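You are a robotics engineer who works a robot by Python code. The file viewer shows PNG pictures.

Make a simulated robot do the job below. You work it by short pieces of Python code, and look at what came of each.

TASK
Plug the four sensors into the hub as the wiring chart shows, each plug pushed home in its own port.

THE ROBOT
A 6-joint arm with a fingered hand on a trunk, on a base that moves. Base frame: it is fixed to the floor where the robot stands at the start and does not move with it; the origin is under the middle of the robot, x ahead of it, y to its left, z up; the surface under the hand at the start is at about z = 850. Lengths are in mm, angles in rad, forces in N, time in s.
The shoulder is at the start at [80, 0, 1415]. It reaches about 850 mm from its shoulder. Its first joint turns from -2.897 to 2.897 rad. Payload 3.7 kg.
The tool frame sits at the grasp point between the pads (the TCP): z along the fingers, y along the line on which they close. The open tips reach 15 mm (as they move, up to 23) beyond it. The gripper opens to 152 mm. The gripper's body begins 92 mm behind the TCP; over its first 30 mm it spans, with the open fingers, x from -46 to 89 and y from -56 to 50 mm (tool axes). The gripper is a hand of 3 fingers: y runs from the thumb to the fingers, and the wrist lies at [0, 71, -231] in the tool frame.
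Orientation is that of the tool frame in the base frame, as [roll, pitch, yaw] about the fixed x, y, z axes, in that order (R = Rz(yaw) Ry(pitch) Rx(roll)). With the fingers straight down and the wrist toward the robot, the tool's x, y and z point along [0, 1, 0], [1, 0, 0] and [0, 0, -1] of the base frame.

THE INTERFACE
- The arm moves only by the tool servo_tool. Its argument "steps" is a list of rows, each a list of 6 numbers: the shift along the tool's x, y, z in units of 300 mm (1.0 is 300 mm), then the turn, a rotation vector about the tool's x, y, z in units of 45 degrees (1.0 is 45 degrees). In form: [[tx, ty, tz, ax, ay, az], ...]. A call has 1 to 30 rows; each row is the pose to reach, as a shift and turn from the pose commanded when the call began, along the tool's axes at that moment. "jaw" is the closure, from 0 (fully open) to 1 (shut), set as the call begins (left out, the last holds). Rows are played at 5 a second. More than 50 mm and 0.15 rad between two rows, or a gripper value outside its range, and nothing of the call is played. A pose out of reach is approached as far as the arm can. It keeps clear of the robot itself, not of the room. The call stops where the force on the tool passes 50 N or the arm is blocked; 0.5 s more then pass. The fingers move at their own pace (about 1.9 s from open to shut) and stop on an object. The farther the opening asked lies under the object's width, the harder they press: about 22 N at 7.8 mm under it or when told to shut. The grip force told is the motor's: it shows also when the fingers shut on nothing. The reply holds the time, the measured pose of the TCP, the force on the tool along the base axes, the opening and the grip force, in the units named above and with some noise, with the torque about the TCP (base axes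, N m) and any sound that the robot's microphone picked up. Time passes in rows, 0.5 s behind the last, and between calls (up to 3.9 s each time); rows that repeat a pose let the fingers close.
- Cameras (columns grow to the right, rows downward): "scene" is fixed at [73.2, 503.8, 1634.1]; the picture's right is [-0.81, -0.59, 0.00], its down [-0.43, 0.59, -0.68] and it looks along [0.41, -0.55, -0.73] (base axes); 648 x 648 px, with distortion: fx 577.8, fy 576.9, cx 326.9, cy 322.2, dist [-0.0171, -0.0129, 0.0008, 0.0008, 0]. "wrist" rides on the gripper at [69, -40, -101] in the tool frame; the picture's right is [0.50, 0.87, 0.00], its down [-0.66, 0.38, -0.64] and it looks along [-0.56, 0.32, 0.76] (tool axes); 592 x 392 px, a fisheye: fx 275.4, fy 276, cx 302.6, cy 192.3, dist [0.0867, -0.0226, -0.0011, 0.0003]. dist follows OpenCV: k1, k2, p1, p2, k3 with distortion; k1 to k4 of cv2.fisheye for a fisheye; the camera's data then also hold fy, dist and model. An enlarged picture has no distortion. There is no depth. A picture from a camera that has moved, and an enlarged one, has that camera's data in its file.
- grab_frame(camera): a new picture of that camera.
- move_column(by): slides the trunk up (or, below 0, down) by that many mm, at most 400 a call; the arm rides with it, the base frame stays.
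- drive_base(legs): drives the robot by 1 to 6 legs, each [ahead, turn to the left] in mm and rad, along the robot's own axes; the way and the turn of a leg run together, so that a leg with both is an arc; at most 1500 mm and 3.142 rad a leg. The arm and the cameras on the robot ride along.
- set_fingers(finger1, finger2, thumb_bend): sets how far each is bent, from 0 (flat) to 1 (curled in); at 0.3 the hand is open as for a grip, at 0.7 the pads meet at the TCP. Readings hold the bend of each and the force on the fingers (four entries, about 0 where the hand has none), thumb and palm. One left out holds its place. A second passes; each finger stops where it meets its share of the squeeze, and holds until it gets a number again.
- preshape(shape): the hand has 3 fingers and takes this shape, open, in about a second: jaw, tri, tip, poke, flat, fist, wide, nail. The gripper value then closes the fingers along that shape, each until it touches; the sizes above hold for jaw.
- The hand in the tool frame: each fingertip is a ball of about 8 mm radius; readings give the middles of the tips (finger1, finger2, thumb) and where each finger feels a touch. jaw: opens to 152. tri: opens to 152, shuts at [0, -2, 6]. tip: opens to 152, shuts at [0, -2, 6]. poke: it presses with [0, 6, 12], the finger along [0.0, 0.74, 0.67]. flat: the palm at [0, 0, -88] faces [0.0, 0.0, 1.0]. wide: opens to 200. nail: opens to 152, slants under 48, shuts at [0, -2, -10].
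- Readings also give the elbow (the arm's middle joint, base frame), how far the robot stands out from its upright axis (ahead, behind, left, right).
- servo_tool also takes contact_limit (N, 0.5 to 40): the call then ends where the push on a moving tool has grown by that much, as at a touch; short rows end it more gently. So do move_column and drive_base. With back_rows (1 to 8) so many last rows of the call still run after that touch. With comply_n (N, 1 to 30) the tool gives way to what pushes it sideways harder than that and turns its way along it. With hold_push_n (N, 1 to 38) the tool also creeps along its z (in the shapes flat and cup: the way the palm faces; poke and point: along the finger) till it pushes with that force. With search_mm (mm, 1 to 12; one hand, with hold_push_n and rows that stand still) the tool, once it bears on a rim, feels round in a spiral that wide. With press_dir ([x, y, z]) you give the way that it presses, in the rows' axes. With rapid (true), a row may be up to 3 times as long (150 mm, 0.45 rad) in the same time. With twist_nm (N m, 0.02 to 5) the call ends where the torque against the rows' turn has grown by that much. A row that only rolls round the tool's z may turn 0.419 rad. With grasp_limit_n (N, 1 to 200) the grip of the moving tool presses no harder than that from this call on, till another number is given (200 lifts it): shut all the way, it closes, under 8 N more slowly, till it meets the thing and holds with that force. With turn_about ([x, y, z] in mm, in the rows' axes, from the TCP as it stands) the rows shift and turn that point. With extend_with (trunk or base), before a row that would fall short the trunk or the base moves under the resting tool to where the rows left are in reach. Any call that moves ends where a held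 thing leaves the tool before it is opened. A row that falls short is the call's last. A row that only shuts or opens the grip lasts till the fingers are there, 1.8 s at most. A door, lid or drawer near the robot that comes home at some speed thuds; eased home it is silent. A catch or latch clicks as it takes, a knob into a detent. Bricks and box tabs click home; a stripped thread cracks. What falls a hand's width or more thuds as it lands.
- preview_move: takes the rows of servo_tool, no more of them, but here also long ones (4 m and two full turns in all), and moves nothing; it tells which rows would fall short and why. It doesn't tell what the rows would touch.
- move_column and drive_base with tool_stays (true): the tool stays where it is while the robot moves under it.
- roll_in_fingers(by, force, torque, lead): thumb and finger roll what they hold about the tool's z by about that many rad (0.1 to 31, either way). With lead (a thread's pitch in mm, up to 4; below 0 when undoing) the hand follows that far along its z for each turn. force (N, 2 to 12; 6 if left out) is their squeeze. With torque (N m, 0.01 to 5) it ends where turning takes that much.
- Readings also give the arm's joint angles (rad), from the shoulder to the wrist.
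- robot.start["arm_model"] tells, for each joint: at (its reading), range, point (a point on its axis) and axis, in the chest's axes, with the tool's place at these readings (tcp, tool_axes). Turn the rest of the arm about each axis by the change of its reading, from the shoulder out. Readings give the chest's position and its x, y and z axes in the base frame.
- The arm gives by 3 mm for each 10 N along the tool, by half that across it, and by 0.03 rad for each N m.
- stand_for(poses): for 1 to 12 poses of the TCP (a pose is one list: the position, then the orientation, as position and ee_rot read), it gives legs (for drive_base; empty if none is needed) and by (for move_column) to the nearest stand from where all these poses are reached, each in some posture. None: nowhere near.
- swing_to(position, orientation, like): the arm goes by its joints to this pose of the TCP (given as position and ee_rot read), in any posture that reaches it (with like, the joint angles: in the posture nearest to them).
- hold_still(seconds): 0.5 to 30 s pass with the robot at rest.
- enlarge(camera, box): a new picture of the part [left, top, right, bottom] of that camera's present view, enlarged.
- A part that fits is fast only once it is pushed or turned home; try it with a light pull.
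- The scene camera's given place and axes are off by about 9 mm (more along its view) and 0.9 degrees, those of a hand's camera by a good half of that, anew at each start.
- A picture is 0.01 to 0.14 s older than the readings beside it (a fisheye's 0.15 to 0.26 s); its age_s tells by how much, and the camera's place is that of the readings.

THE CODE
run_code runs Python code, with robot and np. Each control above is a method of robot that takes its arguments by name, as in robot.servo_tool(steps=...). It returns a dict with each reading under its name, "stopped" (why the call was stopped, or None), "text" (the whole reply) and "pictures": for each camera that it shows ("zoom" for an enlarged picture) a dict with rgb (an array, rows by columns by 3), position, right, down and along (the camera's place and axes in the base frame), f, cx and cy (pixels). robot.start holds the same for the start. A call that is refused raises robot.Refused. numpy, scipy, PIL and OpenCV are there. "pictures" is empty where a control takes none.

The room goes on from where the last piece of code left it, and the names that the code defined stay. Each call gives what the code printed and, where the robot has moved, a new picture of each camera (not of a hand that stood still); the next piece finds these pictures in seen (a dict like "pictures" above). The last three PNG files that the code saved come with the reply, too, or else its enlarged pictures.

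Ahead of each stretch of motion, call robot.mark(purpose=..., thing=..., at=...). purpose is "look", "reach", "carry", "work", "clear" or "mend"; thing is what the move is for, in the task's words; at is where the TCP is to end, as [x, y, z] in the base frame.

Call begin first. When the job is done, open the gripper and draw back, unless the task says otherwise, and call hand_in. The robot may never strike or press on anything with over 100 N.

Request:
begin()

```text
The code runs in /workdir/runs/start0.
t: 0.0
position: [483.7, -354.9, 1066.1]
ee_rot: [-3.138, -0.002, 1.572]
ft_force: [0.5, 0.0, -0.9]
torque: [0.01, 0.01, 0.04]
gripper_width: 151.7
finger_force: 0.0
shape: jaw
bend: [0.3, 0.3, 0.3]
finger forces: [0.1, 0.1, 0.1, 0.1, 0.0, 0.1]
fingertips: [[72.6, 41.9, 6.0], [-72.5, 42.7, 6.5], [-0.4, -84.2, 5.3]]
joint angles: [0.644, 1.358, 0.0, 0.04, -0.429, -1.957, -0.691]
elbow: [354.8, -206.2, 1379.8]
trunk travel left (down, up): [-775.0, 65.0]
robot x, y, heading: [1.1, 0.9, 0.003]
stands out: [616.0, 268.0, 304.0, 441.0]
chest position: [0.3, -0.1, 1414.4]
chest axes: [[1.0, 0.0, 0.0], [0.0, 1.0, 0.0001], [0.0, -0.0001, 1.0]]
at 0 s; pictures: scene, wrist
```

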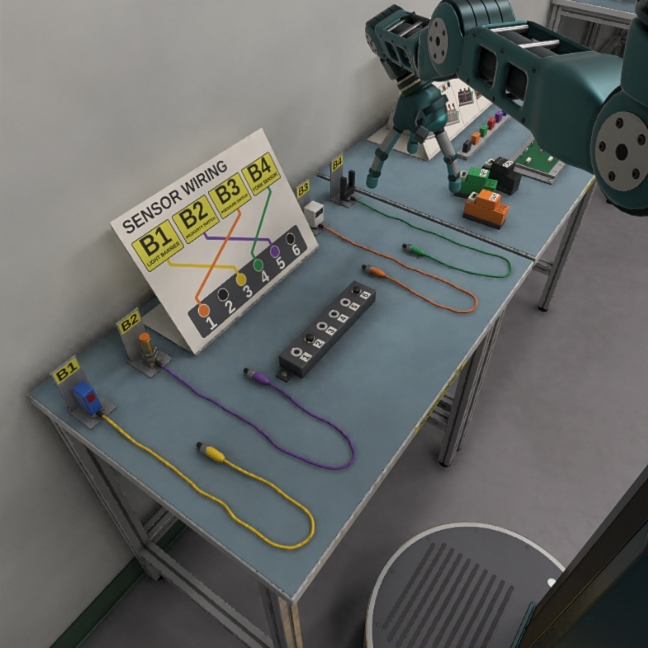

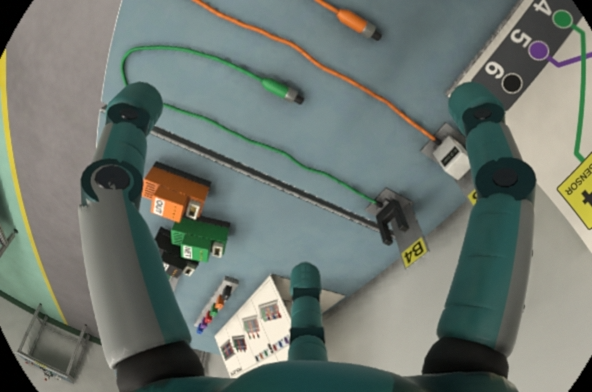

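```python
import numpy as np, cv2
from PIL import Image
print(robot.start.keys())
for k,v in robot.start['pictures'].items():
    print(k,{a:b for a,b in v.items() if a!='rgb'})
print(robot.start['arm_model'])
def save(p,name): Image.fromarray(np.asarray(p['rgb']).astype(np.uint8)).save(name)
r=robot.enlarge(camera='scene',box=[105,120,325,360]); z_chart=r['pictures']['zoom']; save(z_chart,'chart.png')
print({a:b for a,b in z_chart.items() if a!='rgb'}, z_chart['rgb'].shape)
r=robot.enlarge(camera='scene',box=[268,270,388,390]); z_hub=r['pictures']['zoom']; save(z_hub,'hub.png')
r=robot.enlarge(camera='scene',box=[180,350,300,470]); z_pl=r['pictures']['zoom']; save(z_pl,'pl.png')
```

```text
dict_keys(['stopped', 'text', 't', 'position', 'ee_rot', 'ft_force', 'torque', 'gripper_width', 'finger_force', 'shape', 'bend', 'finger forces', 'fingertips', 'joint angles', 'elbow', 'trunk travel left (down, up)', 'robot x, y, heading', 'stands out', 'chest position', 'chest axes', 'pictures', 'arm_model'])
scene {'position': array([  73.2,  503.8, 1634.1]), 'right': array([-0.8056, -0.5924,  0.    ]), 'down': array([-0.4323,  0.5879, -0.6838]), 'along': array([ 0.4051, -0.5508, -0.7297]), 'f': 577.8, 'cx': 326.9, 'cy': 322.2, 'fy': 576.9, 'dist': array([-0.0171, -0.0129,  0.0008,  0.0008,  0.    ]), 'model': 'radial', 'age_s': 0.126}
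wrist {'position': array([ 442.5, -286. , 1166.9]), 'right': array([ 8.664e-01,  4.993e-01, -2.000e-04]), 'down': array([ 0.3825, -0.6635,  0.643 ]), 'along': array([ 0.321 , -0.5572, -0.7659]), 'f': 275.4, 'cx': 302.6, 'cy': 192.3, 'fy': 276.0, 'dist': array([ 0.0867, -0.0226, -0.0011,  0.0003]), 'model': 'fisheye', 'age_s': 0.206}
{'at': [0.64333, 1.35734, 0.0, 0.03997, -0.429, -1.95582, -0.69132], 'range': [[-2.86234, 2.86234], [-1.15192, 2.16421], [0.0, 0.0], [0.03491, 2.56563], [-2.86234, 2.86234], [-2.00713, 0.95993], [-3.00197, 3.00197]], 'point': [[79.9, 0.2, 98.3], [79.9, 0.2, 0.1], [160.0, -59.8, -21.6], [352.8, -204.4, -37.9], [413.9, -250.2, -86.9], [554.2, -355.4, -117.6], [509.1, -355.3, -171.1]], 'axis': [[0.0, -0.0001, -1.0], [-0.5999, -0.8001, 0.0001], [0.0, 0.0, 0.0], [-0.5999, -0.8001, 0.0001], [0.7881, -0.5909, -0.1724], [-0.4881, -0.7706, 0.4098], [-0.6436, 0.0006, -0.7654]], 'slides': [False, False, False, False, False, False, False], 'tcp': [483.2, -355.2, -348.1], 'tool_axes': [[0.0002, 1.0, 0.0006], [1.0, -0.0002, -0.001], [-0.001, 0.0006, -1.0]]}
{'position': array([  73.2,  503.8, 1634.1]), 'right': array([-0.8056, -0.5924,  0.    ]), 'down': array([-0.4323,  0.5879, -0.6838]), 'along': array([ 0.4051, -0.5508, -0.7297]), 'f': 1547.3, 'cx': 625.8, 'cy': 546.4, 'age_s': 0.126} (648, 648, 3)
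at 0 s; pictures: chart.png, hub.png, pl.png
```

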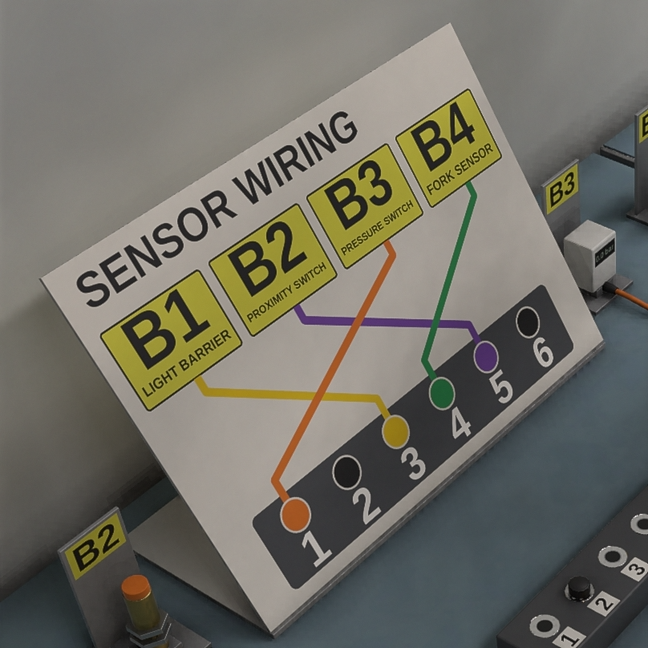

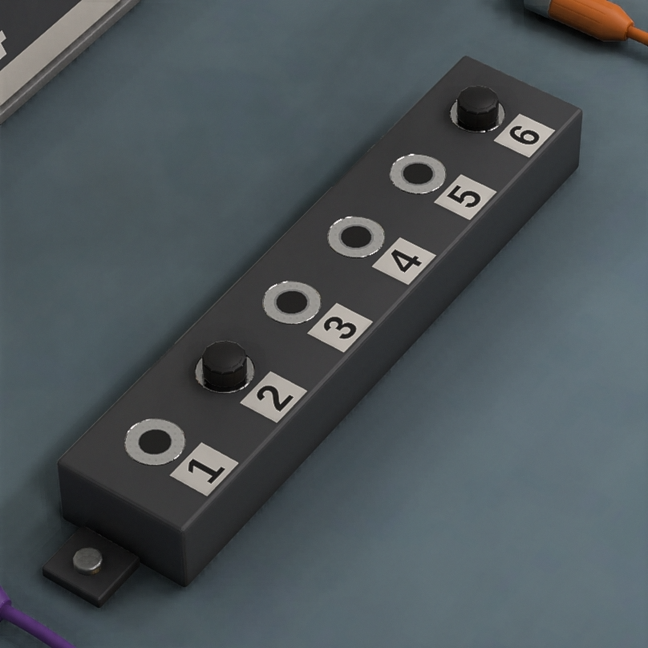

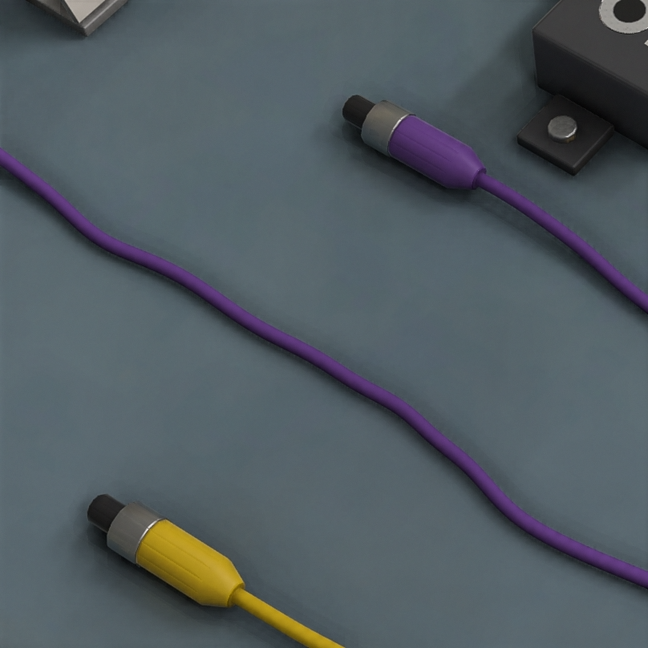

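```python
r=robot.enlarge(camera='scene',box=[345,210,453,318]); z_og=r['pictures']['zoom']; save(z_og,'og.png')
r=robot.enlarge(camera='wrist',box=[250,0,400,120]); w_og=r['pictures']['zoom']; save(w_og,'wog.png')
print({a:b for a,b in w_og.items() if a!='rgb'}, w_og['rgb'].shape)
r=robot.enlarge(camera='scene',box=[280,130,420,270]); z_s=r['pictures']['zoom']; save(z_s,'s34.png')
```

```text
{'position': array([ 442.5, -286. , 1166.9]), 'right': array([ 8.664e-01,  4.993e-01, -2.000e-04]), 'down': array([ 0.3825, -0.6635,  0.643 ]), 'along': array([ 0.321 , -0.5572, -0.7659]), 'f': 920.8, 'cx': 203.4, 'cy': 801.2, 'age_s': 0.206} (592, 592, 3)
at 0 s; pictures: og.png, wog.png, s34.png
```

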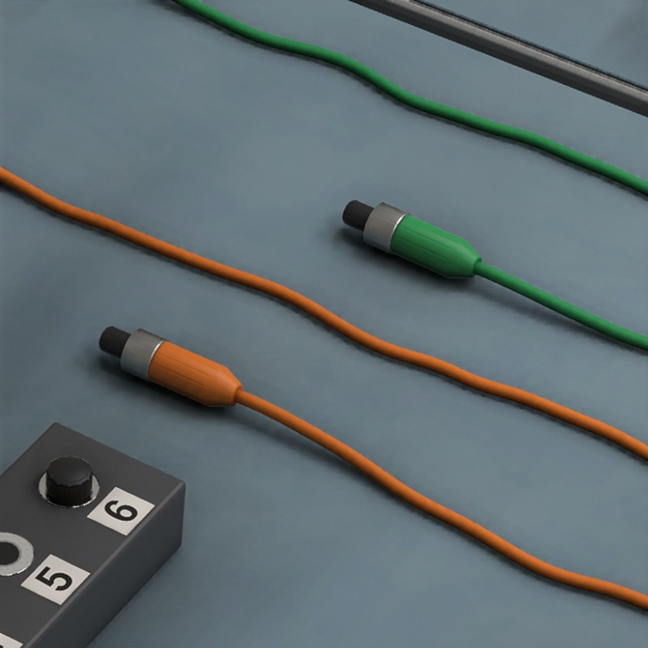

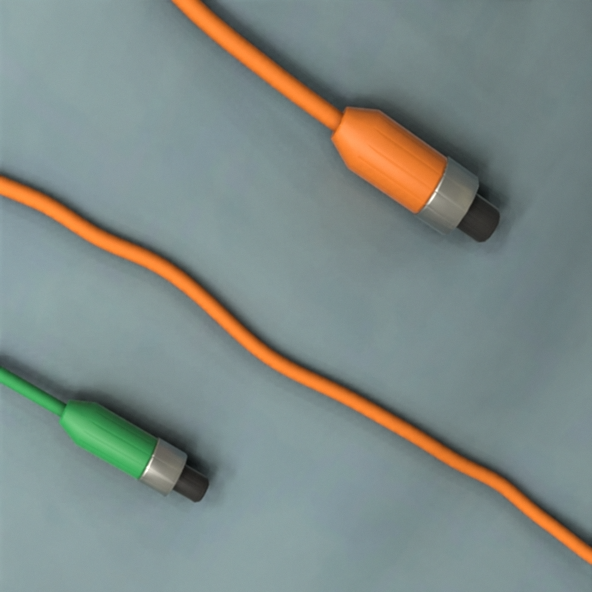

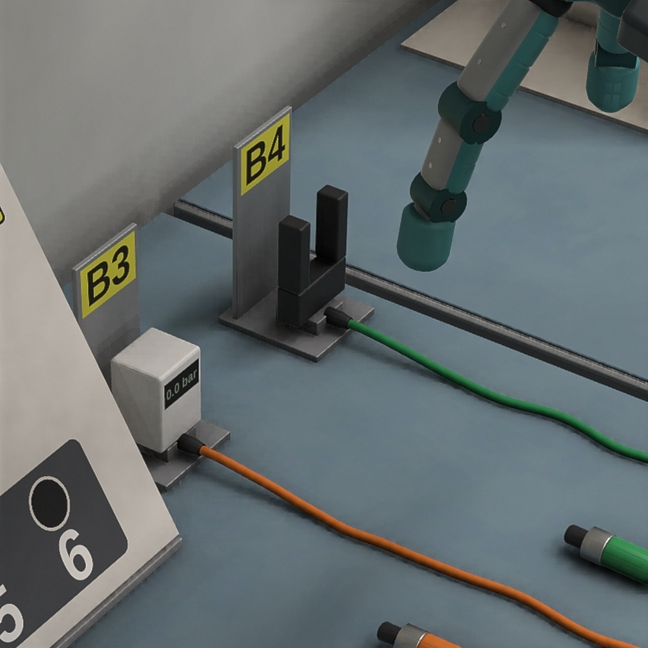

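```python
from scipy.spatial.transform import Rotation as Rot
np.set_printoptions(precision=2,suppress=True,linewidth=150)
def ray(p,u,v):
    f=p['f']; fy=p.get('fy',f)
    if p.get('model')=='fisheye':
        K=np.array([[f,0,p['cx']],[0,fy,p['cy']],[0,0,1.]])
        xy=cv2.fisheye.undistortPoints(np.array([[[u,v]]],float),K,np.array(p['dist'],float)).ravel()
    elif p.get('model')=='radial':
        K=np.array([[f,0,p['cx']],[0,fy,p['cy']],[0,0,1.]])
        xy=cv2.undistortPoints(np.array([[[u,v]]],float),K,np.array(p['dist'],float)).ravel()
    else: xy=np.array([(u-p['cx'])/f,(v-p['cy'])/fy])
    d=xy[0]*np.array(p['right'])+xy[1]*np.array(p['down'])+np.array(p['along'])
    return np.array(p['position'],float),d/np.linalg.norm(d)
def onz(p,u,v,z):
    o,d=ray(p,u,v); return o+d*(z-o[2])/d[2]
def tri(*rs):
    A=np.zeros((3,3));b=np.zeros(3)
    for o,d in rs:
        M=np.eye(3)-np.outer(d,d);A+=M;b+=M@o
    X=np.linalg.solve(A,b)
    return X,[np.linalg.norm(np.cross(X-o,d)) for o,d in rs]
def proj(p,X):
    X=np.atleast_2d(X)-np.array(p['position'])
    c=np.stack([X@np.array(p['right']),X@np.array(p['down']),X@np.array(p['along'])],1)
    f=p['f']; fy=p.get('fy',f);K=np.array([[f,0,p['cx']],[0,fy,p['cy']],[0,0,1.]])
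    if p.get('model')=='fisheye':
        return cv2.fisheye.projectPoints(c[None].astype(float),np.zeros(3),np.zeros(3),K,np.array(p['dist'],float))[0].reshape(-1,2)
    D=np.array(p['dist'],float) if p.get('model')=='radial' else np.zeros(5)
    return cv2.projectPoints(c.astype(float),np.zeros(3),np.zeros(3),K,D)[0].reshape(-1,2)
print('orange tail',tri(ray(z_og,239,394),ray(w_og,338,123)))
print('orange tip',tri(ray(z_og,106,338),ray(w_og,491,226)))
print('green tail',tri(ray(z_og,478,267),ray(w_og,64,410)))
print('green tip',tri(ray(z_og,349,212),ray(w_og,202,490)))
for z in (858,):
  print('orange',onz(z_og,239,394,z),onz(z_og,106,338,z), onz(w_og,338,123,z),onz(w_og,491,226,z))
  print('green',onz(z_og,478,267,z),onz(z_og,349,212,z), onz(w_og,64,410,z),onz(w_og,202,490,z))
  print('purple',onz(z_pl,481,179,z),onz(z_pl,350,107,z))
  print('yellow',onz(z_pl,236,596,z),onz(z_pl,96,508,z))
ports={1:(154.5,441.5),2:(224,373),3:(291,302),4:(355.5,236.5),5:(417,173.5),6:(477,116)}
for k,(u,v) in ports.items(): print(k,onz(z_hub,u,v,880))
S=robot.start['pictures']['scene']
for n,uv in dict(c1=(293,598),c2=(28,395),c3=(535,260),c4=(320,174),chartL=(195,354),chartR=(320,247),B1=(103,415),B2=(160,364),B3=(322,226),B4=(355,198)).items(): print(n,onz(S,*uv,850))
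# hub corners
for uv in [(58,463),(184,531),(582,111),(466,56)]: print(onz(z_hub,*uv,880))
for uv in [(188,587),(579,167)]: print(onz(z_hub,*uv,850))
```

```text
orange tail (array([ 494.27, -282.11,  830.1 ]), [np.float64(7.149022706992541), np.float64(7.14902270699246)])
orange tip (array([ 550.68, -280.63,  826.71]), [np.float64(5.408956654277612), np.float64(5.40895665427746)])
green tail (array([ 459.97, -393.51,  831.49]), [np.float64(10.256739450099047), np.float64(10.256739450099138)])
green tip (array([ 517.47, -398.96,  822.81]), [np.float64(9.171773925899041), np.float64(9.17177392589927)])
orange [ 486.46 -253.09  858.  ] [ 537.83 -250.21  858.  ] [ 483.85 -284.88  858.  ] [ 535.8 -282.5  858. ]
green [ 454.86 -357.16  858.  ] [ 506.27 -356.33  858.  ] [ 450.63 -390.32  858.  ] [ 502.32 -390.85  858.  ]
purple [499.05  88.42 858.  ] [551.05  91.25 858.  ]
yellow [460.11 240.13 858.  ] [511.75 243.2  858.  ]
1 [492.5   21.14 880.  ]
2 [492.39 -14.85 880.  ]
3 [493.61 -52.73 880.  ]
4 [494.06 -89.66 880.  ]
5 [ 494.65 -126.5   880.  ]
6 [ 494.13 -162.21  880.  ]
c1 [255.02 330.56 850.  ]
c2 [812.72 342.81 850.  ]
c3 [ 265.9  -486.51  850.  ]
c4 [ 818.1  -480.35  850.  ]
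chartL [650.93 112.52 850.  ]
chartR [ 649.94 -255.68  850.  ]
B1 [678.84 293.37 850.  ]
B2 [683.91 165.06 850.  ]
B3 [ 689.84 -316.36  850.  ]
B4 [ 691.41 -447.36  850.  ]
[511.46  46.07 880.  ]
[462.71  44.09 880.  ]
[ 465.95 -186.05  880.  ]
[ 514.67 -185.35  880.  ]
[463.28  42.83 850.  ]
[ 466.66 -188.57  850.  ]
at 0 s; pictures: none, as the robot has not moved
```

```python
def Rof(r): return Rot.from_euler('xyz',r['ee_rot']).as_matrix()
st=robot.start
R0=Rof(st);P0=np.array(st['position'])
tips=np.array(st['fingertips'])@R0.T+P0
print(tips)
W=st['pictures']['wrist']
print(proj(S,tips));print(proj(W,tips))
def draw(p,pts,name,rad=None):
    im=np.ascontiguousarray(np.asarray(p['rgb']).astype(np.uint8)).copy()
    for X in np.atleast_2d(pts):
        u,v=proj(p,X)[0]
        if abs(u)<5000 and abs(v)<5000:
            cv2.drawMarker(im,(int(round(u)),int(round(v))),(255,0,0),cv2.MARKER_CROSS,10,1)
            if rad:
                dd=(X-p['position'])@p['along']
                cv2.circle(im,(int(round(u)),int(round(v))),int(round(rad*p['f']/dd)),(255,255,0),1)
    Image.fromarray(im).save(name)
z_h=robot.enlarge(camera='scene',box=[355,85,475,205])['pictures']['zoom']
draw(z_h,tips,'a.png',8)
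draw(W,tips,'b.png')
w_f=robot.enlarge(camera='wrist',box=[255,230,355,330])['pictures']['zoom']
draw(w_f,tips,'c.png',8)
```

```text
[[ 525.49 -282.24 1060.09]
 [ 526.46 -427.34 1059.3 ]
 [ 399.48 -355.39 1061.1 ]]
[[383.38 174.69]
 [423.25 141.63]
 [465.59 179.21]]
[[470.04 102.65]
 [305.75 273.69]
 [137.98 104.09]]
at 0 s; pictures: a.png, b.png, c.png
```

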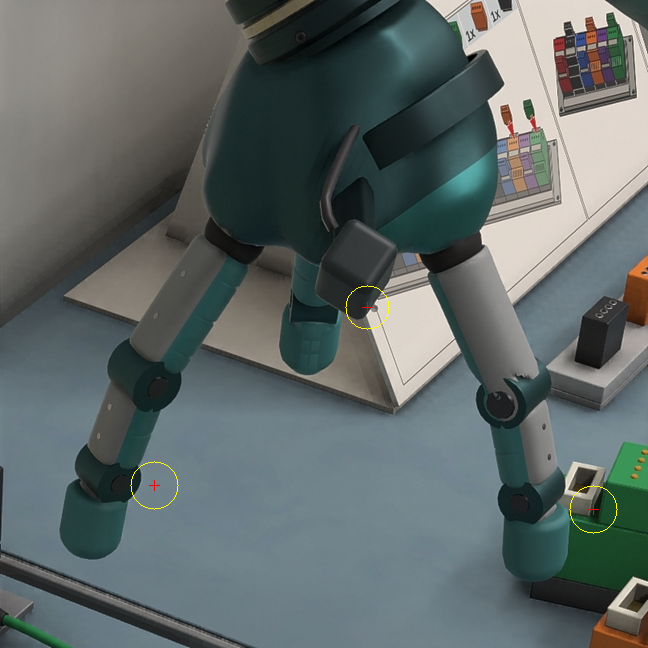

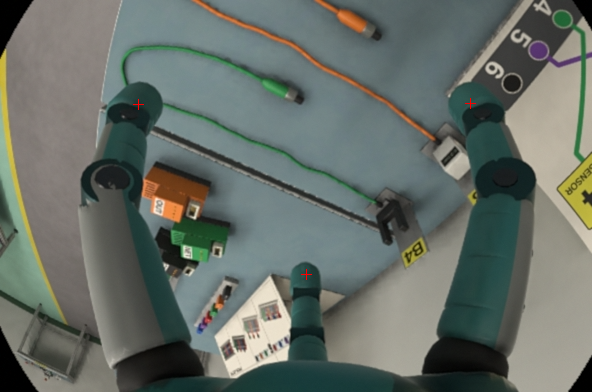

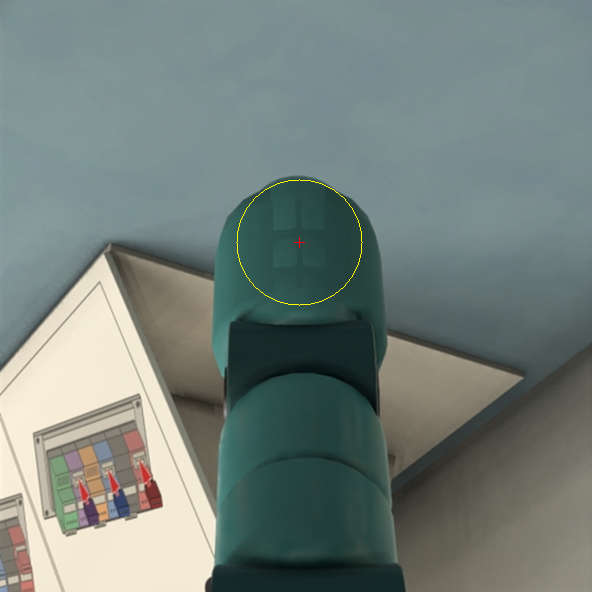

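```python
z_arm=robot.enlarge(camera='scene',box=[340,0,560,220])['pictures']['zoom']
am=st['arm_model']; C0=np.array(st['chest position'])
draw(z_arm,np.array(am['point'])[3:]+C0,'a.png',50)
w_o=robot.enlarge(camera='wrist',box=[322,0,392,50])['pictures']['zoom']; save(w_o,'b.png')
z_p=robot.enlarge(camera='scene',box=[275,325,335,385])['pictures']['zoom']; save(z_p,'c.png')
def angw(p,a,b,dist):
    return np.arccos(ray(p,*a)[1]@ray(p,*b)[1])*dist
print('body dia',angw(w_og,(447,159),(417,213),316),'ring',angw(w_og,(479,179),(449,233),319),'nose',angw(w_og,(499,210),(479,242),321))
```

```text
body dia 14.139434300156664 ring 14.319140729389055 nose 8.870557853702708
at 0 s; pictures: a.png, b.png, c.png
```

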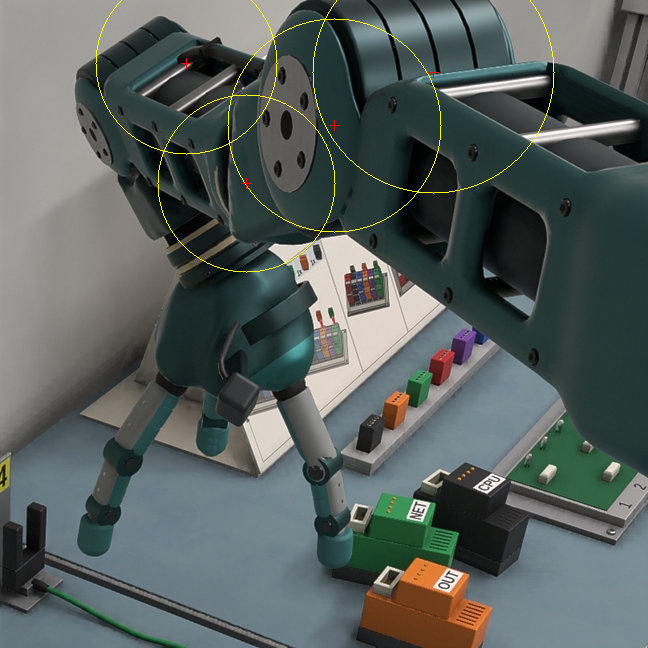

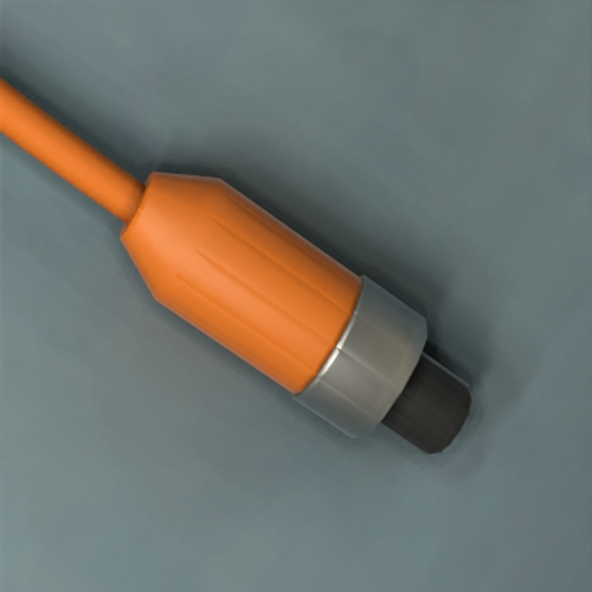

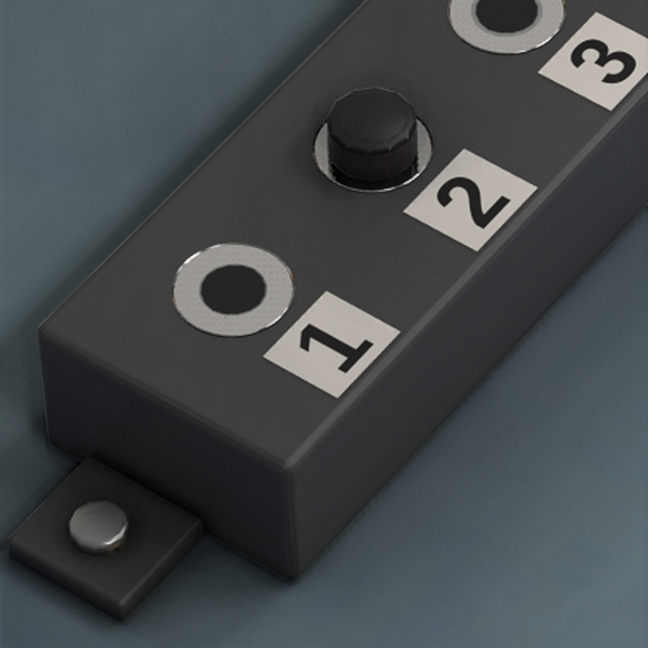

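```python
w_ch=robot.enlarge(camera='wrist',box=[440,0,592,130])['pictures']['zoom']; save(w_ch,'a.png')
w_b4=robot.enlarge(camera='wrist',box=[350,170,450,270])['pictures']['zoom']; save(w_b4,'b.png')
w_md=robot.enlarge(camera='wrist',box=[130,150,250,290])['pictures']['zoom']; save(w_md,'c.png')
```

```text
at 0 s; pictures: a.png, b.png, c.png
```

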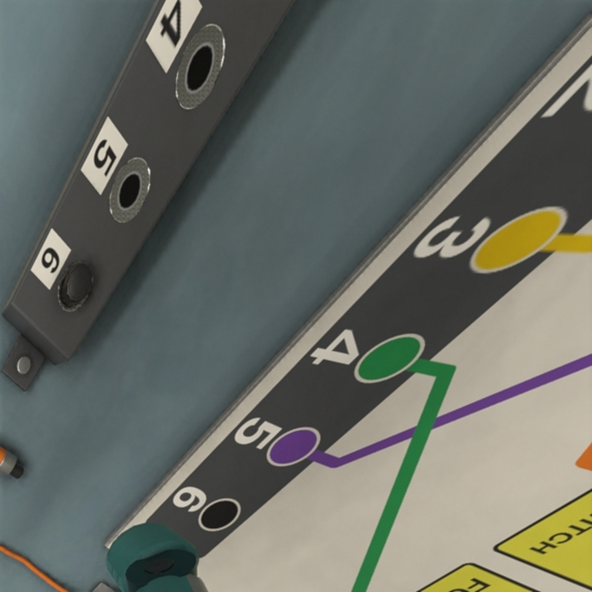

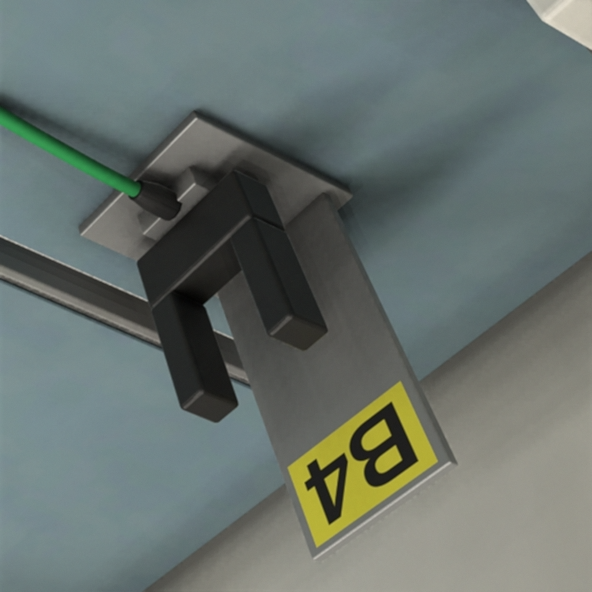

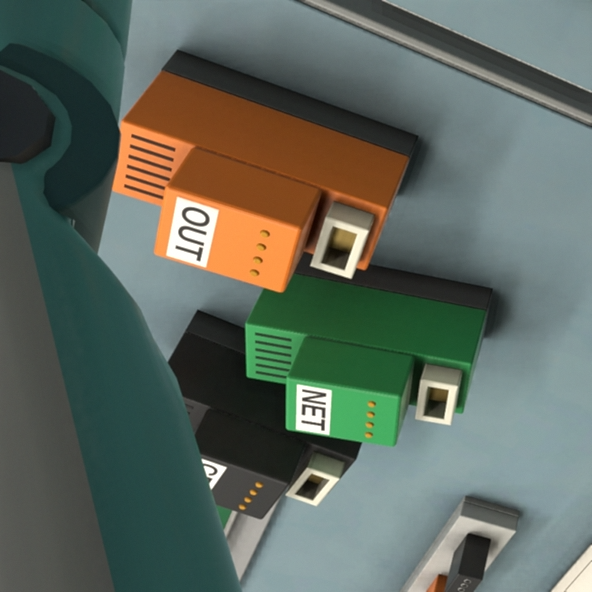

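```python
from scipy.optimize import least_squares
def corr(p,x,kind,Rt=None):
    # x: 3 shift, 3 rotvec in camera axes
    A=np.stack([p['right'],p['down'],p['along']],1)
    U,_,Vt=np.linalg.svd(A);A=U@Vt
    B=A@Rot.from_rotvec(x[3:]).as_matrix()
    q=dict(p);q['position']=np.array(p['position'])+A@x[:3];q['right'],q['down'],q['along']=B.T
    return q
pairs=[((z_chart,395,431),(w_ch,520,240)),((z_chart,441.5,392.5),(w_ch,390.5,358)),((z_chart,486,356),(w_ch,294,446)),((z_chart,528,321),(w_ch,220,514)),
((z_hub,355.5,236.5),(w_ch,200,68)),((z_hub,417,173.5),(w_ch,130,190)),
((z_s,241,152),(w_b4,437,461)),((z_s,289,113),(w_b4,318,547)),((z_s,241,196),(w_b4,401,380)),((z_s,289,159),(w_b4,288,467)),((z_s,351,323),(w_b4,136,190)),
((z_arm,450,583),(w_md,192,232)),((z_arm,417,511),(w_md,314,410)),
((z_og,239,394),(w_og,338,123)),((z_og,106,338),(w_og,489,224)),((z_og,478,267),(w_og,64,410)),((z_og,349,212),(w_og,201,490))]
known_s=[(z_h,91,532,tips[0]),(z_h,308,350,tips[1]),(z_h,535,556,tips[2])]
known_w=[(w_f,299,250,tips[1]),(W,472,103,tips[0]),(W,137,104,tips[2])]
def res(x):
    xs,xw=x[:6],x[6:]
    r=list(xs[:3]/6)+list(xs[3:]/0.012)+list(xw[:3]/3)+list(xw[3:]/0.006)
    for (a,b) in pairs:
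        o1,d1=ray(corr(a[0],xs,0),*a[1:]);o2,d2=ray(corr(b[0],xw,0),*b[1:])
        n=np.cross(d1,d2);n/=np.linalg.norm(n);r.append((o1-o2)@n/0.6)
    for p,u,v,X in known_s:
        o,d=ray(corr(p,xs,0),u,v);r+=list(np.cross(X-o,d)/1.5)
    for p,u,v,X in known_w:
        o,d=ray(corr(p,xw,0),u,v);r+=list(np.cross(X-o,d)/1.5)
    return np.array(r)
sol=least_squares(res,np.zeros(12),x_scale=[1,1,1,.002,.002,.002]*2)
XS,XW=sol.x[:6],sol.x[6:]
print(XS[:3],np.degrees(XS[3:]),XW[:3],np.degrees(XW[3:]));print(sol.fun)
cs=lambda p:corr(p,XS,0); cw=lambda p:corr(p,XW,0)
for a,b in pairs: print(tri(ray(cs(a[0]),*a[1:]),ray(cw(b[0]),*b[1:]))[0])
```

```text
[ 3.84 -3.87  3.02] [0.62 0.8  0.26] [-0.58  0.14  0.41] [ 0.08  0.02 -0.08]
[ 0.64 -0.65  0.5   0.91  1.16  0.38 -0.19  0.05  0.14  0.24  0.07 -0.23 -0.64  0.08  0.43  0.84 -0.21  0.18 -1.39  0.39  0.43  0.34 -0.22  0.02
  0.2  -0.76  0.76 -1.31  0.75  0.76 -0.2   0.87 -0.31 -0.21  0.09  0.54  0.42 -0.32 -0.44 -0.09 -0.23  0.04 -0.13  0.02 -0.3   0.37 -0.12]
[676.78 -73.97 899.51]
[ 676.54 -124.62  900.02]
[ 676.2  -175.36  900.54]
[ 676.01 -225.86  901.34]
[ 492.29 -119.01  878.66]
[ 492.27 -156.33  879.15]
[ 731.59 -450.15  948.57]
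[ 731.18 -490.87  950.21]
[ 730.51 -449.39  924.38]
[ 730.31 -490.79  925.  ]
[ 675.9  -469.92  861.18]
[ 392.86 -587.53  915.32]
[ 453.14 -656.34  920.94]
[ 482.9  -285.22  857.98]
[ 534.27 -282.55  858.46]
[ 449.69 -390.35  859.1 ]
[ 501.41 -390.7   858.98]
at 0 s; pictures: none, as the robot has not moved
```

```python
plugs={}
for n,p,a,b in [('orange',z_og,(239,394),(106,338)),('green',z_og,(478,267),(349,212)),('purple',z_pl,(481,179),(350,107)),('yellow',z_pl,(236,596),(96,508))]:
    plugs[n]=(onz(cs(p),*a,858),onz(cs(p),*b,858)); print(n,plugs[n],np.linalg.norm(plugs[n][0]-plugs[n][1]))
PORT={k:onz(cs(z_hub),u,v,879) for k,(u,v) in ports.items()};print(PORT)
for n,uv in dict(c1=(293,598),c2=(28,395),c3=(535,260),c4=(320,174),chartL=(195,354),chartR=(320,247),B1=(103,415),B2=(160,364),B3=(322,226),B4=(355,198)).items(): print(n,onz(cs(S),*uv,851))
print('hub top corners',[onz(cs(z_hub),*uv,879) for uv in [(58,463),(184,531),(582,111),(466,56)]])
print('hub bottom',[onz(cs(z_hub),*uv,850.5) for uv in [(188,587),(579,167)]])
idx=[0,1,3,4,5,6]
AX=np.array(am['axis'])[idx];AX/=np.linalg.norm(AX,axis=1)[:,None];PT=np.array(am['point'])[idx];Q0=np.array(am['at'])[idx];RNG=np.array(am['range'])[idx]
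T0=np.eye(4);T0[:3,:3]=Rot.from_matrix(np.array(am['tool_axes']).T).as_matrix();T0[:3,3]=am['tcp']
def fk(q,full=False):
    T=np.eye(4);pts=[];axs=[]
    for a,p,d in zip(AX,PT,q-Q0):
        pts.append(T[:3,:3]@p+T[:3,3]);axs.append(T[:3,:3]@a)
        E=np.eye(4);E[:3,:3]=Rot.from_rotvec(a*d).as_matrix();E[:3,3]=p-E[:3,:3]@p;T=T@E
    T=T@T0
    return (T,np.array(pts),np.array(axs)) if full else T
def ik(P,R,q,it=60):
    q=np.array(q,float)
    for i in range(it):
        T,pts,axs=fk(q,True)
        e=np.r_[(P-T[:3,3])/300,Rot.from_matrix(R@T[:3,:3].T).as_rotvec()]
        if np.linalg.norm(e)<1e-4:break
        J=np.vstack([np.cross(axs,T[:3,3]-pts).T/300,axs.T])
        dq=J.T@np.linalg.solve(J@J.T+1e-4*np.eye(6),e)
        q+=dq*min(1,0.4/np.abs(dq).max())
    return q,np.linalg.norm(e)
def margin(q): return np.minimum(q-RNG[:,0],RNG[:,1]-q).min()
def allik(P,R):
    out=[];rs=np.random.RandomState(0)
    for i in range(25):
        q,e=ik(P,R,rs.uniform(RNG[:,0],RNG[:,1]))
        q=(q+np.pi)%(2*np.pi)-np.pi
        if e<1e-3 and q[2]>0 and abs(q[0])<2 and not any(np.abs(q-o).max()<.02 for o in out): out.append(q)
    return out
T,pts,axs=fk(np.array([0,0,0,0,0,0.]),True);print(T,pts,axs)
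def Rgrasp(phi,roll=0,yaw=0):
    z=np.array([np.cos(phi),0,-np.sin(phi)]);y=np.array([-np.sin(phi),0,-np.cos(phi)]);x=np.cross(y,z)
    return Rot.from_euler('z',yaw).as_matrix()@np.stack([x,y,z],1)@Rot.from_euler('z',roll).as_matrix()
Ry=lambda a:Rot.from_euler('y',a).as_matrix(); Rz=lambda a:Rot.from_euler('z',a).as_matrix(); Rx=lambda a:Rot.from_euler('x',a).as_matrix()
for roll in (0,-120,120):
  R=Rgrasp(np.radians(38),np.radians(roll));print('roll',roll,'cam',R@[69,-40,-101],'wrist',R@[0,71,-231])
  for n in plugs:
    P=plugs[n][0]+[20,0,10]
    print(n,[(q.round(2),round(margin(q),2)) for q in allik(P-C0,R)])
```

```text
orange (array([ 482.67, -285.26,  858.  ]), array([ 534.79, -283.02,  858.  ])) 52.16550312186043
green (array([ 449.91, -391.87,  858.  ]), array([ 502.16, -391.74,  858.  ])) 52.24828670416349
purple (array([497.46,  63.26, 858.  ]), array([549.92,  65.44, 858.  ])) 52.50463004433397
yellow (array([459.18, 217.4 , 858.  ]), array([511.16, 219.82, 858.  ])) 52.031053650069644
{1: array([491.1 ,  -5.54, 879.  ]), 2: array([490.78, -42.25, 879.  ]), 3: array([491.8 , -80.96, 879.  ]), 4: array([ 492.03, -118.73,  879.  ]), 5: array([ 492.42, -156.46,  879.  ]), 6: array([ 491.68, -193.05,  879.  ])}
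c1 [253.6  311.43 851.  ]
c2 [813.12 316.46 851.  ]
c3 [ 256.42 -521.37  851.  ]
c4 [ 817.97 -522.86  851.  ]
chartL [649.97  86.13 851.  ]
chartR [ 647.7  -289.19  851.  ]
B1 [678.62 268.45 851.  ]
B2 [683.34 138.88 851.  ]
B3 [ 687.96 -352.04  851.  ]
B4 [ 689.18 -486.99  851.  ]
hub top corners [array([510.42,  19.6 , 879.  ]), array([461.12,  18.24, 879.  ]), array([ 462.95, -217.14,  879.  ]), array([ 512.4 , -217.09,  879.  ])]
hub bottom [array([460.82,  17.67, 850.5 ]), array([ 462.71, -218.36,  850.5 ])]
[[   0.      0.77    0.64  173.94]
 [   1.     -0.     -0.      0.1 ]
 [  -0.      0.64   -0.77 -825.09]
 [   0.      0.      0.      1.  ]] [[  79.9     0.2    98.3 ]
 [  79.89    0.2     0.1 ]
 [ 114.99    0.17 -341.29]
 [  79.9     0.18 -424.96]
 [  79.92    0.16 -602.99]
 [  79.83    0.14 -672.96]] [[ 0. -0. -1.]
 [-0. -1.  0.]
 [-0. -1.  0.]
 [ 0. -0. -1.]
 [-0. -1.  0.]
 [ 0. -0. -1.]]
roll 0 cam [-54.96 -69.    93.7 ] wrist [-225.74    0.     86.27]
orange [(array([ 0.97,  0.26,  0.88,  1.88, -1.04,  1.05]), np.float64(0.85)), (array([ 0.97,  0.26,  0.88, -1.26,  1.04, -2.09]), np.float64(-0.08))]
green []
purple [(array([-0.29, -0.15,  1.39, -2.44, -0.46, -0.65]), np.float64(0.42)), (array([-0.29, -0.15,  1.39,  0.7 ,  0.46,  2.49]), np.float64(0.5))]
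yellow [(array([-0.9 ,  0.02,  1.21, -1.87, -0.96, -1.13]), np.float64(0.99)), (array([-0.9 ,  0.02,  1.21,  1.27,  0.96,  2.02]), np.float64(0.0))]
roll -120 cam [-55.11  69.14  93.51] wrist [-160.17  -61.49  170.19]
orange [(array([ 0.92,  0.47,  0.89,  0.72, -1.62, -0.22]), np.float64(0.39)), (array([ 0.92,  0.47,  0.89, -2.42,  1.62,  2.92]), np.float64(-0.66))]
green []
purple [(array([-0.01, -0.06,  1.63,  0.65, -1.15,  0.63]), np.float64(0.85)), (array([-0.01, -0.06,  1.63, -2.49,  1.15, -2.51]), np.float64(-0.19))]
yellow [(array([-0.58, -0.03,  1.61,  0.32, -0.87,  1.23]), np.float64(0.96)), (array([-0.58, -0.03,  1.61, -2.82,  0.87, -1.91]), np.float64(0.05))]
roll 120 cam [-128.69   -0.14   -0.67] wrist [-160.17   61.49  170.19]
orange [(array([ 0.71,  0.15,  1.39, -0.22, -0.8 , -1.38]), np.float64(1.18)), (array([0.71, 0.15, 1.39, 2.92, 0.8 , 1.76]), np.float64(-0.06))]
green [(array([ 0.96,  0.34,  1.11,  0.02, -0.69, -1.74]), np.float64(1.07)), (array([ 0.96,  0.34,  1.11, -3.12,  0.69,  1.4 ]), np.float64(-0.25))]
purple [(array([-0.42,  0.02,  1.55, -0.75, -1.43, -0.29]), np.float64(0.58)), (array([-0.42,  0.02,  1.55,  2.39,  1.43,  2.86]), np.float64(-0.47))]
yellow [(array([-0.86,  0.22,  1.29, -0.74, -1.68,  0.07]), np.float64(0.32)), (array([-0.86,  0.22,  1.29,  2.4 ,  1.69, -3.07]), np.float64(-0.73))]
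at 0 s; pictures: none, as the robot has not moved
```

```python
target={'orange':1,'green':4,'purple':5,'yellow':3}
phi=np.radians(34)
for h in (0,-120,-250):
  C=C0+[0,0,h];print('trunk',h)
  for roll,yaws in ((0,(0,-30,30)),(-120,(0,-60,-90,-120))):
    R=Rgrasp(phi,np.radians(roll))
    for n in plugs:
      P=plugs[n][0]+[12,0,12]
      print('  pick',roll,n,[(q.round(2).tolist(),round(float(margin(q)),2)) for q in allik(P-C,R) if margin(q)>0])
    for yw in yaws:
      Ri=Rz(np.radians(yw))@Ry(np.pi/2)@R
      for k in (1,5):
        P=PORT[k]+[10,0,35]
        print('     ins',roll,yw,k,[(q.round(2).tolist(),round(float(margin(q)),2)) for q in allik(P-C,Ri) if margin(q)>0])
```

```text
trunk 0
  pick 0 orange [([1.0, 0.27, 0.81, 1.96, -1.13, 0.96], 0.77)]
  pick 0 green []
  pick 0 purple [([-0.31, -0.16, 1.34, -2.56, -0.58, -0.54], 0.31), ([-0.31, -0.16, 1.35, 0.58, 0.58, 2.6], 0.38)]
  pick 0 yellow [([-0.94, 0.02, 1.15, -1.96, -1.04, -1.03], 0.91)]
     ins 0 0 1 []
     ins 0 0 5 [([0.31, 0.74, 0.81, 0.03, -1.45, 2.83], 0.17)]
     ins 0 -30 1 [([0.08, 0.59, 1.09, -0.04, -1.59, -2.71], 0.3)]
     ins 0 -30 5 [([0.38, 0.76, 0.77, -0.02, -1.43, -2.99], 0.01)]
     ins 0 30 1 [([-0.06, 0.59, 1.09, 0.05, -1.59, 2.68], 0.32)]
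     ins 0 30 5 [([0.25, 0.65, 0.98, 0.07, -1.55, 2.37], 0.45)]
  pick -120 orange [([0.96, 0.44, 0.92, 0.77, -1.61, -0.29], 0.4)]
  pick -120 green []
  pick -120 purple [([-0.01, -0.11, 1.65, 0.68, -1.07, 0.56], 0.92)]
  pick -120 yellow [([-0.62, -0.08, 1.62, 0.27, -0.77, 1.24], 0.95)]
     ins -120 0 1 []
     ins -120 0 5 []
     ins -120 -60 1 [([0.37, 0.61, 0.82, 1.07, -1.7, 1.93], 0.31)]
     ins -120 -60 5 []
     ins -120 -90 1 [([0.43, 0.29, 1.37, 1.07, -1.39, 2.34], 0.62)]
     ins -120 -90 5 [([0.72, 0.61, 0.83, 1.1, -1.55, 2.01], 0.46)]
     ins -120 -120 1 [([0.37, 0.03, 1.71, 0.82, -0.97, 2.78], 0.23)]
     ins -120 -120 5 [([0.74, 0.28, 1.38, 1.02, -1.21, 2.46], 0.55)]
trunk -120
  pick 0 orange [([1.0, 0.12, 1.51, 1.66, -1.0, 1.57], 1.01)]
  pick 0 green [([1.2, 0.39, 1.12, 1.71, -1.21, 1.47], 0.79)]
  pick 0 purple [([-0.31, -0.26, 1.91, -1.68, -0.31, -1.49], 0.66), ([-0.31, -0.26, 1.91, 1.46, 0.31, 1.65], 0.65)]
  pick 0 yellow [([-0.94, -0.08, 1.75, -1.63, -0.93, -1.61], 0.82), ([-0.94, -0.08, 1.75, 1.51, 0.93, 1.53], 0.03)]
     ins 0 0 1 []
     ins 0 0 5 [([0.31, 0.77, 1.21, 0.03, -1.88, 2.85], 0.13)]
     ins 0 -30 1 [([0.08, 0.66, 1.42, -0.05, -1.99, -2.72], 0.02)]
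     ins 0 -30 5 [([0.38, 0.78, 1.19, -0.02, -1.86, -3.0], 0.0)]
     ins 0 30 1 [([-0.06, 0.66, 1.42, 0.05, -1.99, 2.7], 0.02)]
     ins 0 30 5 [([0.25, 0.71, 1.33, 0.08, -1.96, 2.4], 0.05)]
  pick -120 orange [([0.96, 0.39, 1.45, 0.84, -1.95, 0.07], 0.05)]
  pick -120 green [([1.14, 0.66, 0.98, 0.77, -1.94, -0.22], 0.07)]
  pick -120 purple [([-0.01, -0.09, 2.09, 0.59, -1.44, 0.85], 0.48)]
  pick -120 yellow [([-0.62, -0.05, 2.05, 0.2, -1.22, 1.37], 0.51)]
     ins -120 0 1 []
     ins -120 0 5 []
     ins -120 -60 1 [([0.37, 0.6, 1.31, 1.17, -1.91, 2.36], 0.1)]
     ins -120 -60 5 [([0.63, 0.91, 0.69, 1.06, -2.01, 1.95], 0.0)]
     ins -120 -90 1 [([0.43, 0.35, 1.74, 1.04, -1.61, 2.72], 0.29)]
     ins -120 -90 5 [([0.72, 0.6, 1.31, 1.13, -1.76, 2.43], 0.25)]
     ins -120 -120 1 []
     ins -120 -120 5 [([0.74, 0.34, 1.75, 0.93, -1.46, 2.82], 0.18)]
trunk -250
  pick 0 orange [([1.0, 0.18, 1.93, 1.35, -1.03, 2.14], 0.64)]
  pick 0 green [([1.2, 0.41, 1.59, 1.52, -1.19, 1.99], 0.81)]
  pick 0 purple [([-0.31, -0.18, 2.35, -0.59, -0.57, -2.66], 0.21), ([-0.31, -0.18, 2.35, 2.55, 0.57, 0.48], 0.22)]
  pick 0 yellow [([-0.94, -0.0, 2.17, -1.28, -0.99, -2.22], 0.4)]
     ins 0 0 1 []
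     ins 0 0 5 []
     ins 0 -30 1 []
     ins 0 -30 5 []
     ins 0 30 1 []
     ins 0 30 5 []
  pick -120 orange []
  pick -120 green []
  pick -120 purple [([-0.01, 0.14, 2.41, 0.62, -1.89, 1.16], 0.11)]
  pick -120 yellow [([-0.62, 0.17, 2.37, 0.19, -1.75, 1.48], 0.2)]
     ins -120 0 1 []
     ins -120 0 5 []
     ins -120 -60 1 []
     ins -120 -60 5 []
     ins -120 -90 1 []
     ins -120 -90 5 [([0.72, 0.75, 1.54, 1.23, -1.9, 2.8], 0.1)]
     ins -120 -120 1 [([0.37, 0.4, 2.3, 0.65, -1.7, -2.86], 0.14)]
     ins -120 -120 5 []
at 0 s; pictures: none, as the robot has not moved
```

```python
def ortho(p,z,xr=(240,820),yr=(-540,330),s=1.0):
    xs=np.arange(xr[1],xr[0],-s);ys=np.arange(yr[1],yr[0],-s)
    X,Y=np.meshgrid(xs,ys,indexing='ij')
    uv=proj(p,np.stack([X.ravel(),Y.ravel(),np.full(X.size,z)],1)).reshape(X.shape+(2,)).astype(np.float32)
    return cv2.remap(np.asarray(p['rgb']).astype(np.uint8),uv[...,0],uv[...,1],cv2.INTER_CUBIC)
Image.fromarray(ortho(cs(S),853)).save('a.png')
cab={'yellow':[(103,415),(140,446),(170,468),(197,490),(222,503),(237,520),(262,538),(288,548),(308,540),(313,522),(303,507),(272,486),(245,472),(223,460)],
'purple':[(160,364),(197,393),(215,402),(250,423),(277,447),(310,462),(340,468),(353,458),(348,437),(330,424),(303,410),(286,393),(269,383)],
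'orange':[(322,226),(350,241),(392,258),(410,268),(445,281),(475,297),(473,309),(455,311),(430,301),(405,287),(385,275)],
'green':[(355,198),(385,216),(415,226),(440,236),(475,249),(505,259),(510,270),(497,276),(465,272),(440,262),(425,254)]}
for n,l in cab.items():
    X=np.array([onz(cs(S),*uv,853) for uv in l]);print(n,np.linalg.norm(np.diff(X,axis=0),axis=1).sum())
```

```text
yellow 609.1804427853394
purple 611.7343918699664
orange 613.4591240298946
green 612.5862321658191
at 0 s; pictures: a.png
```

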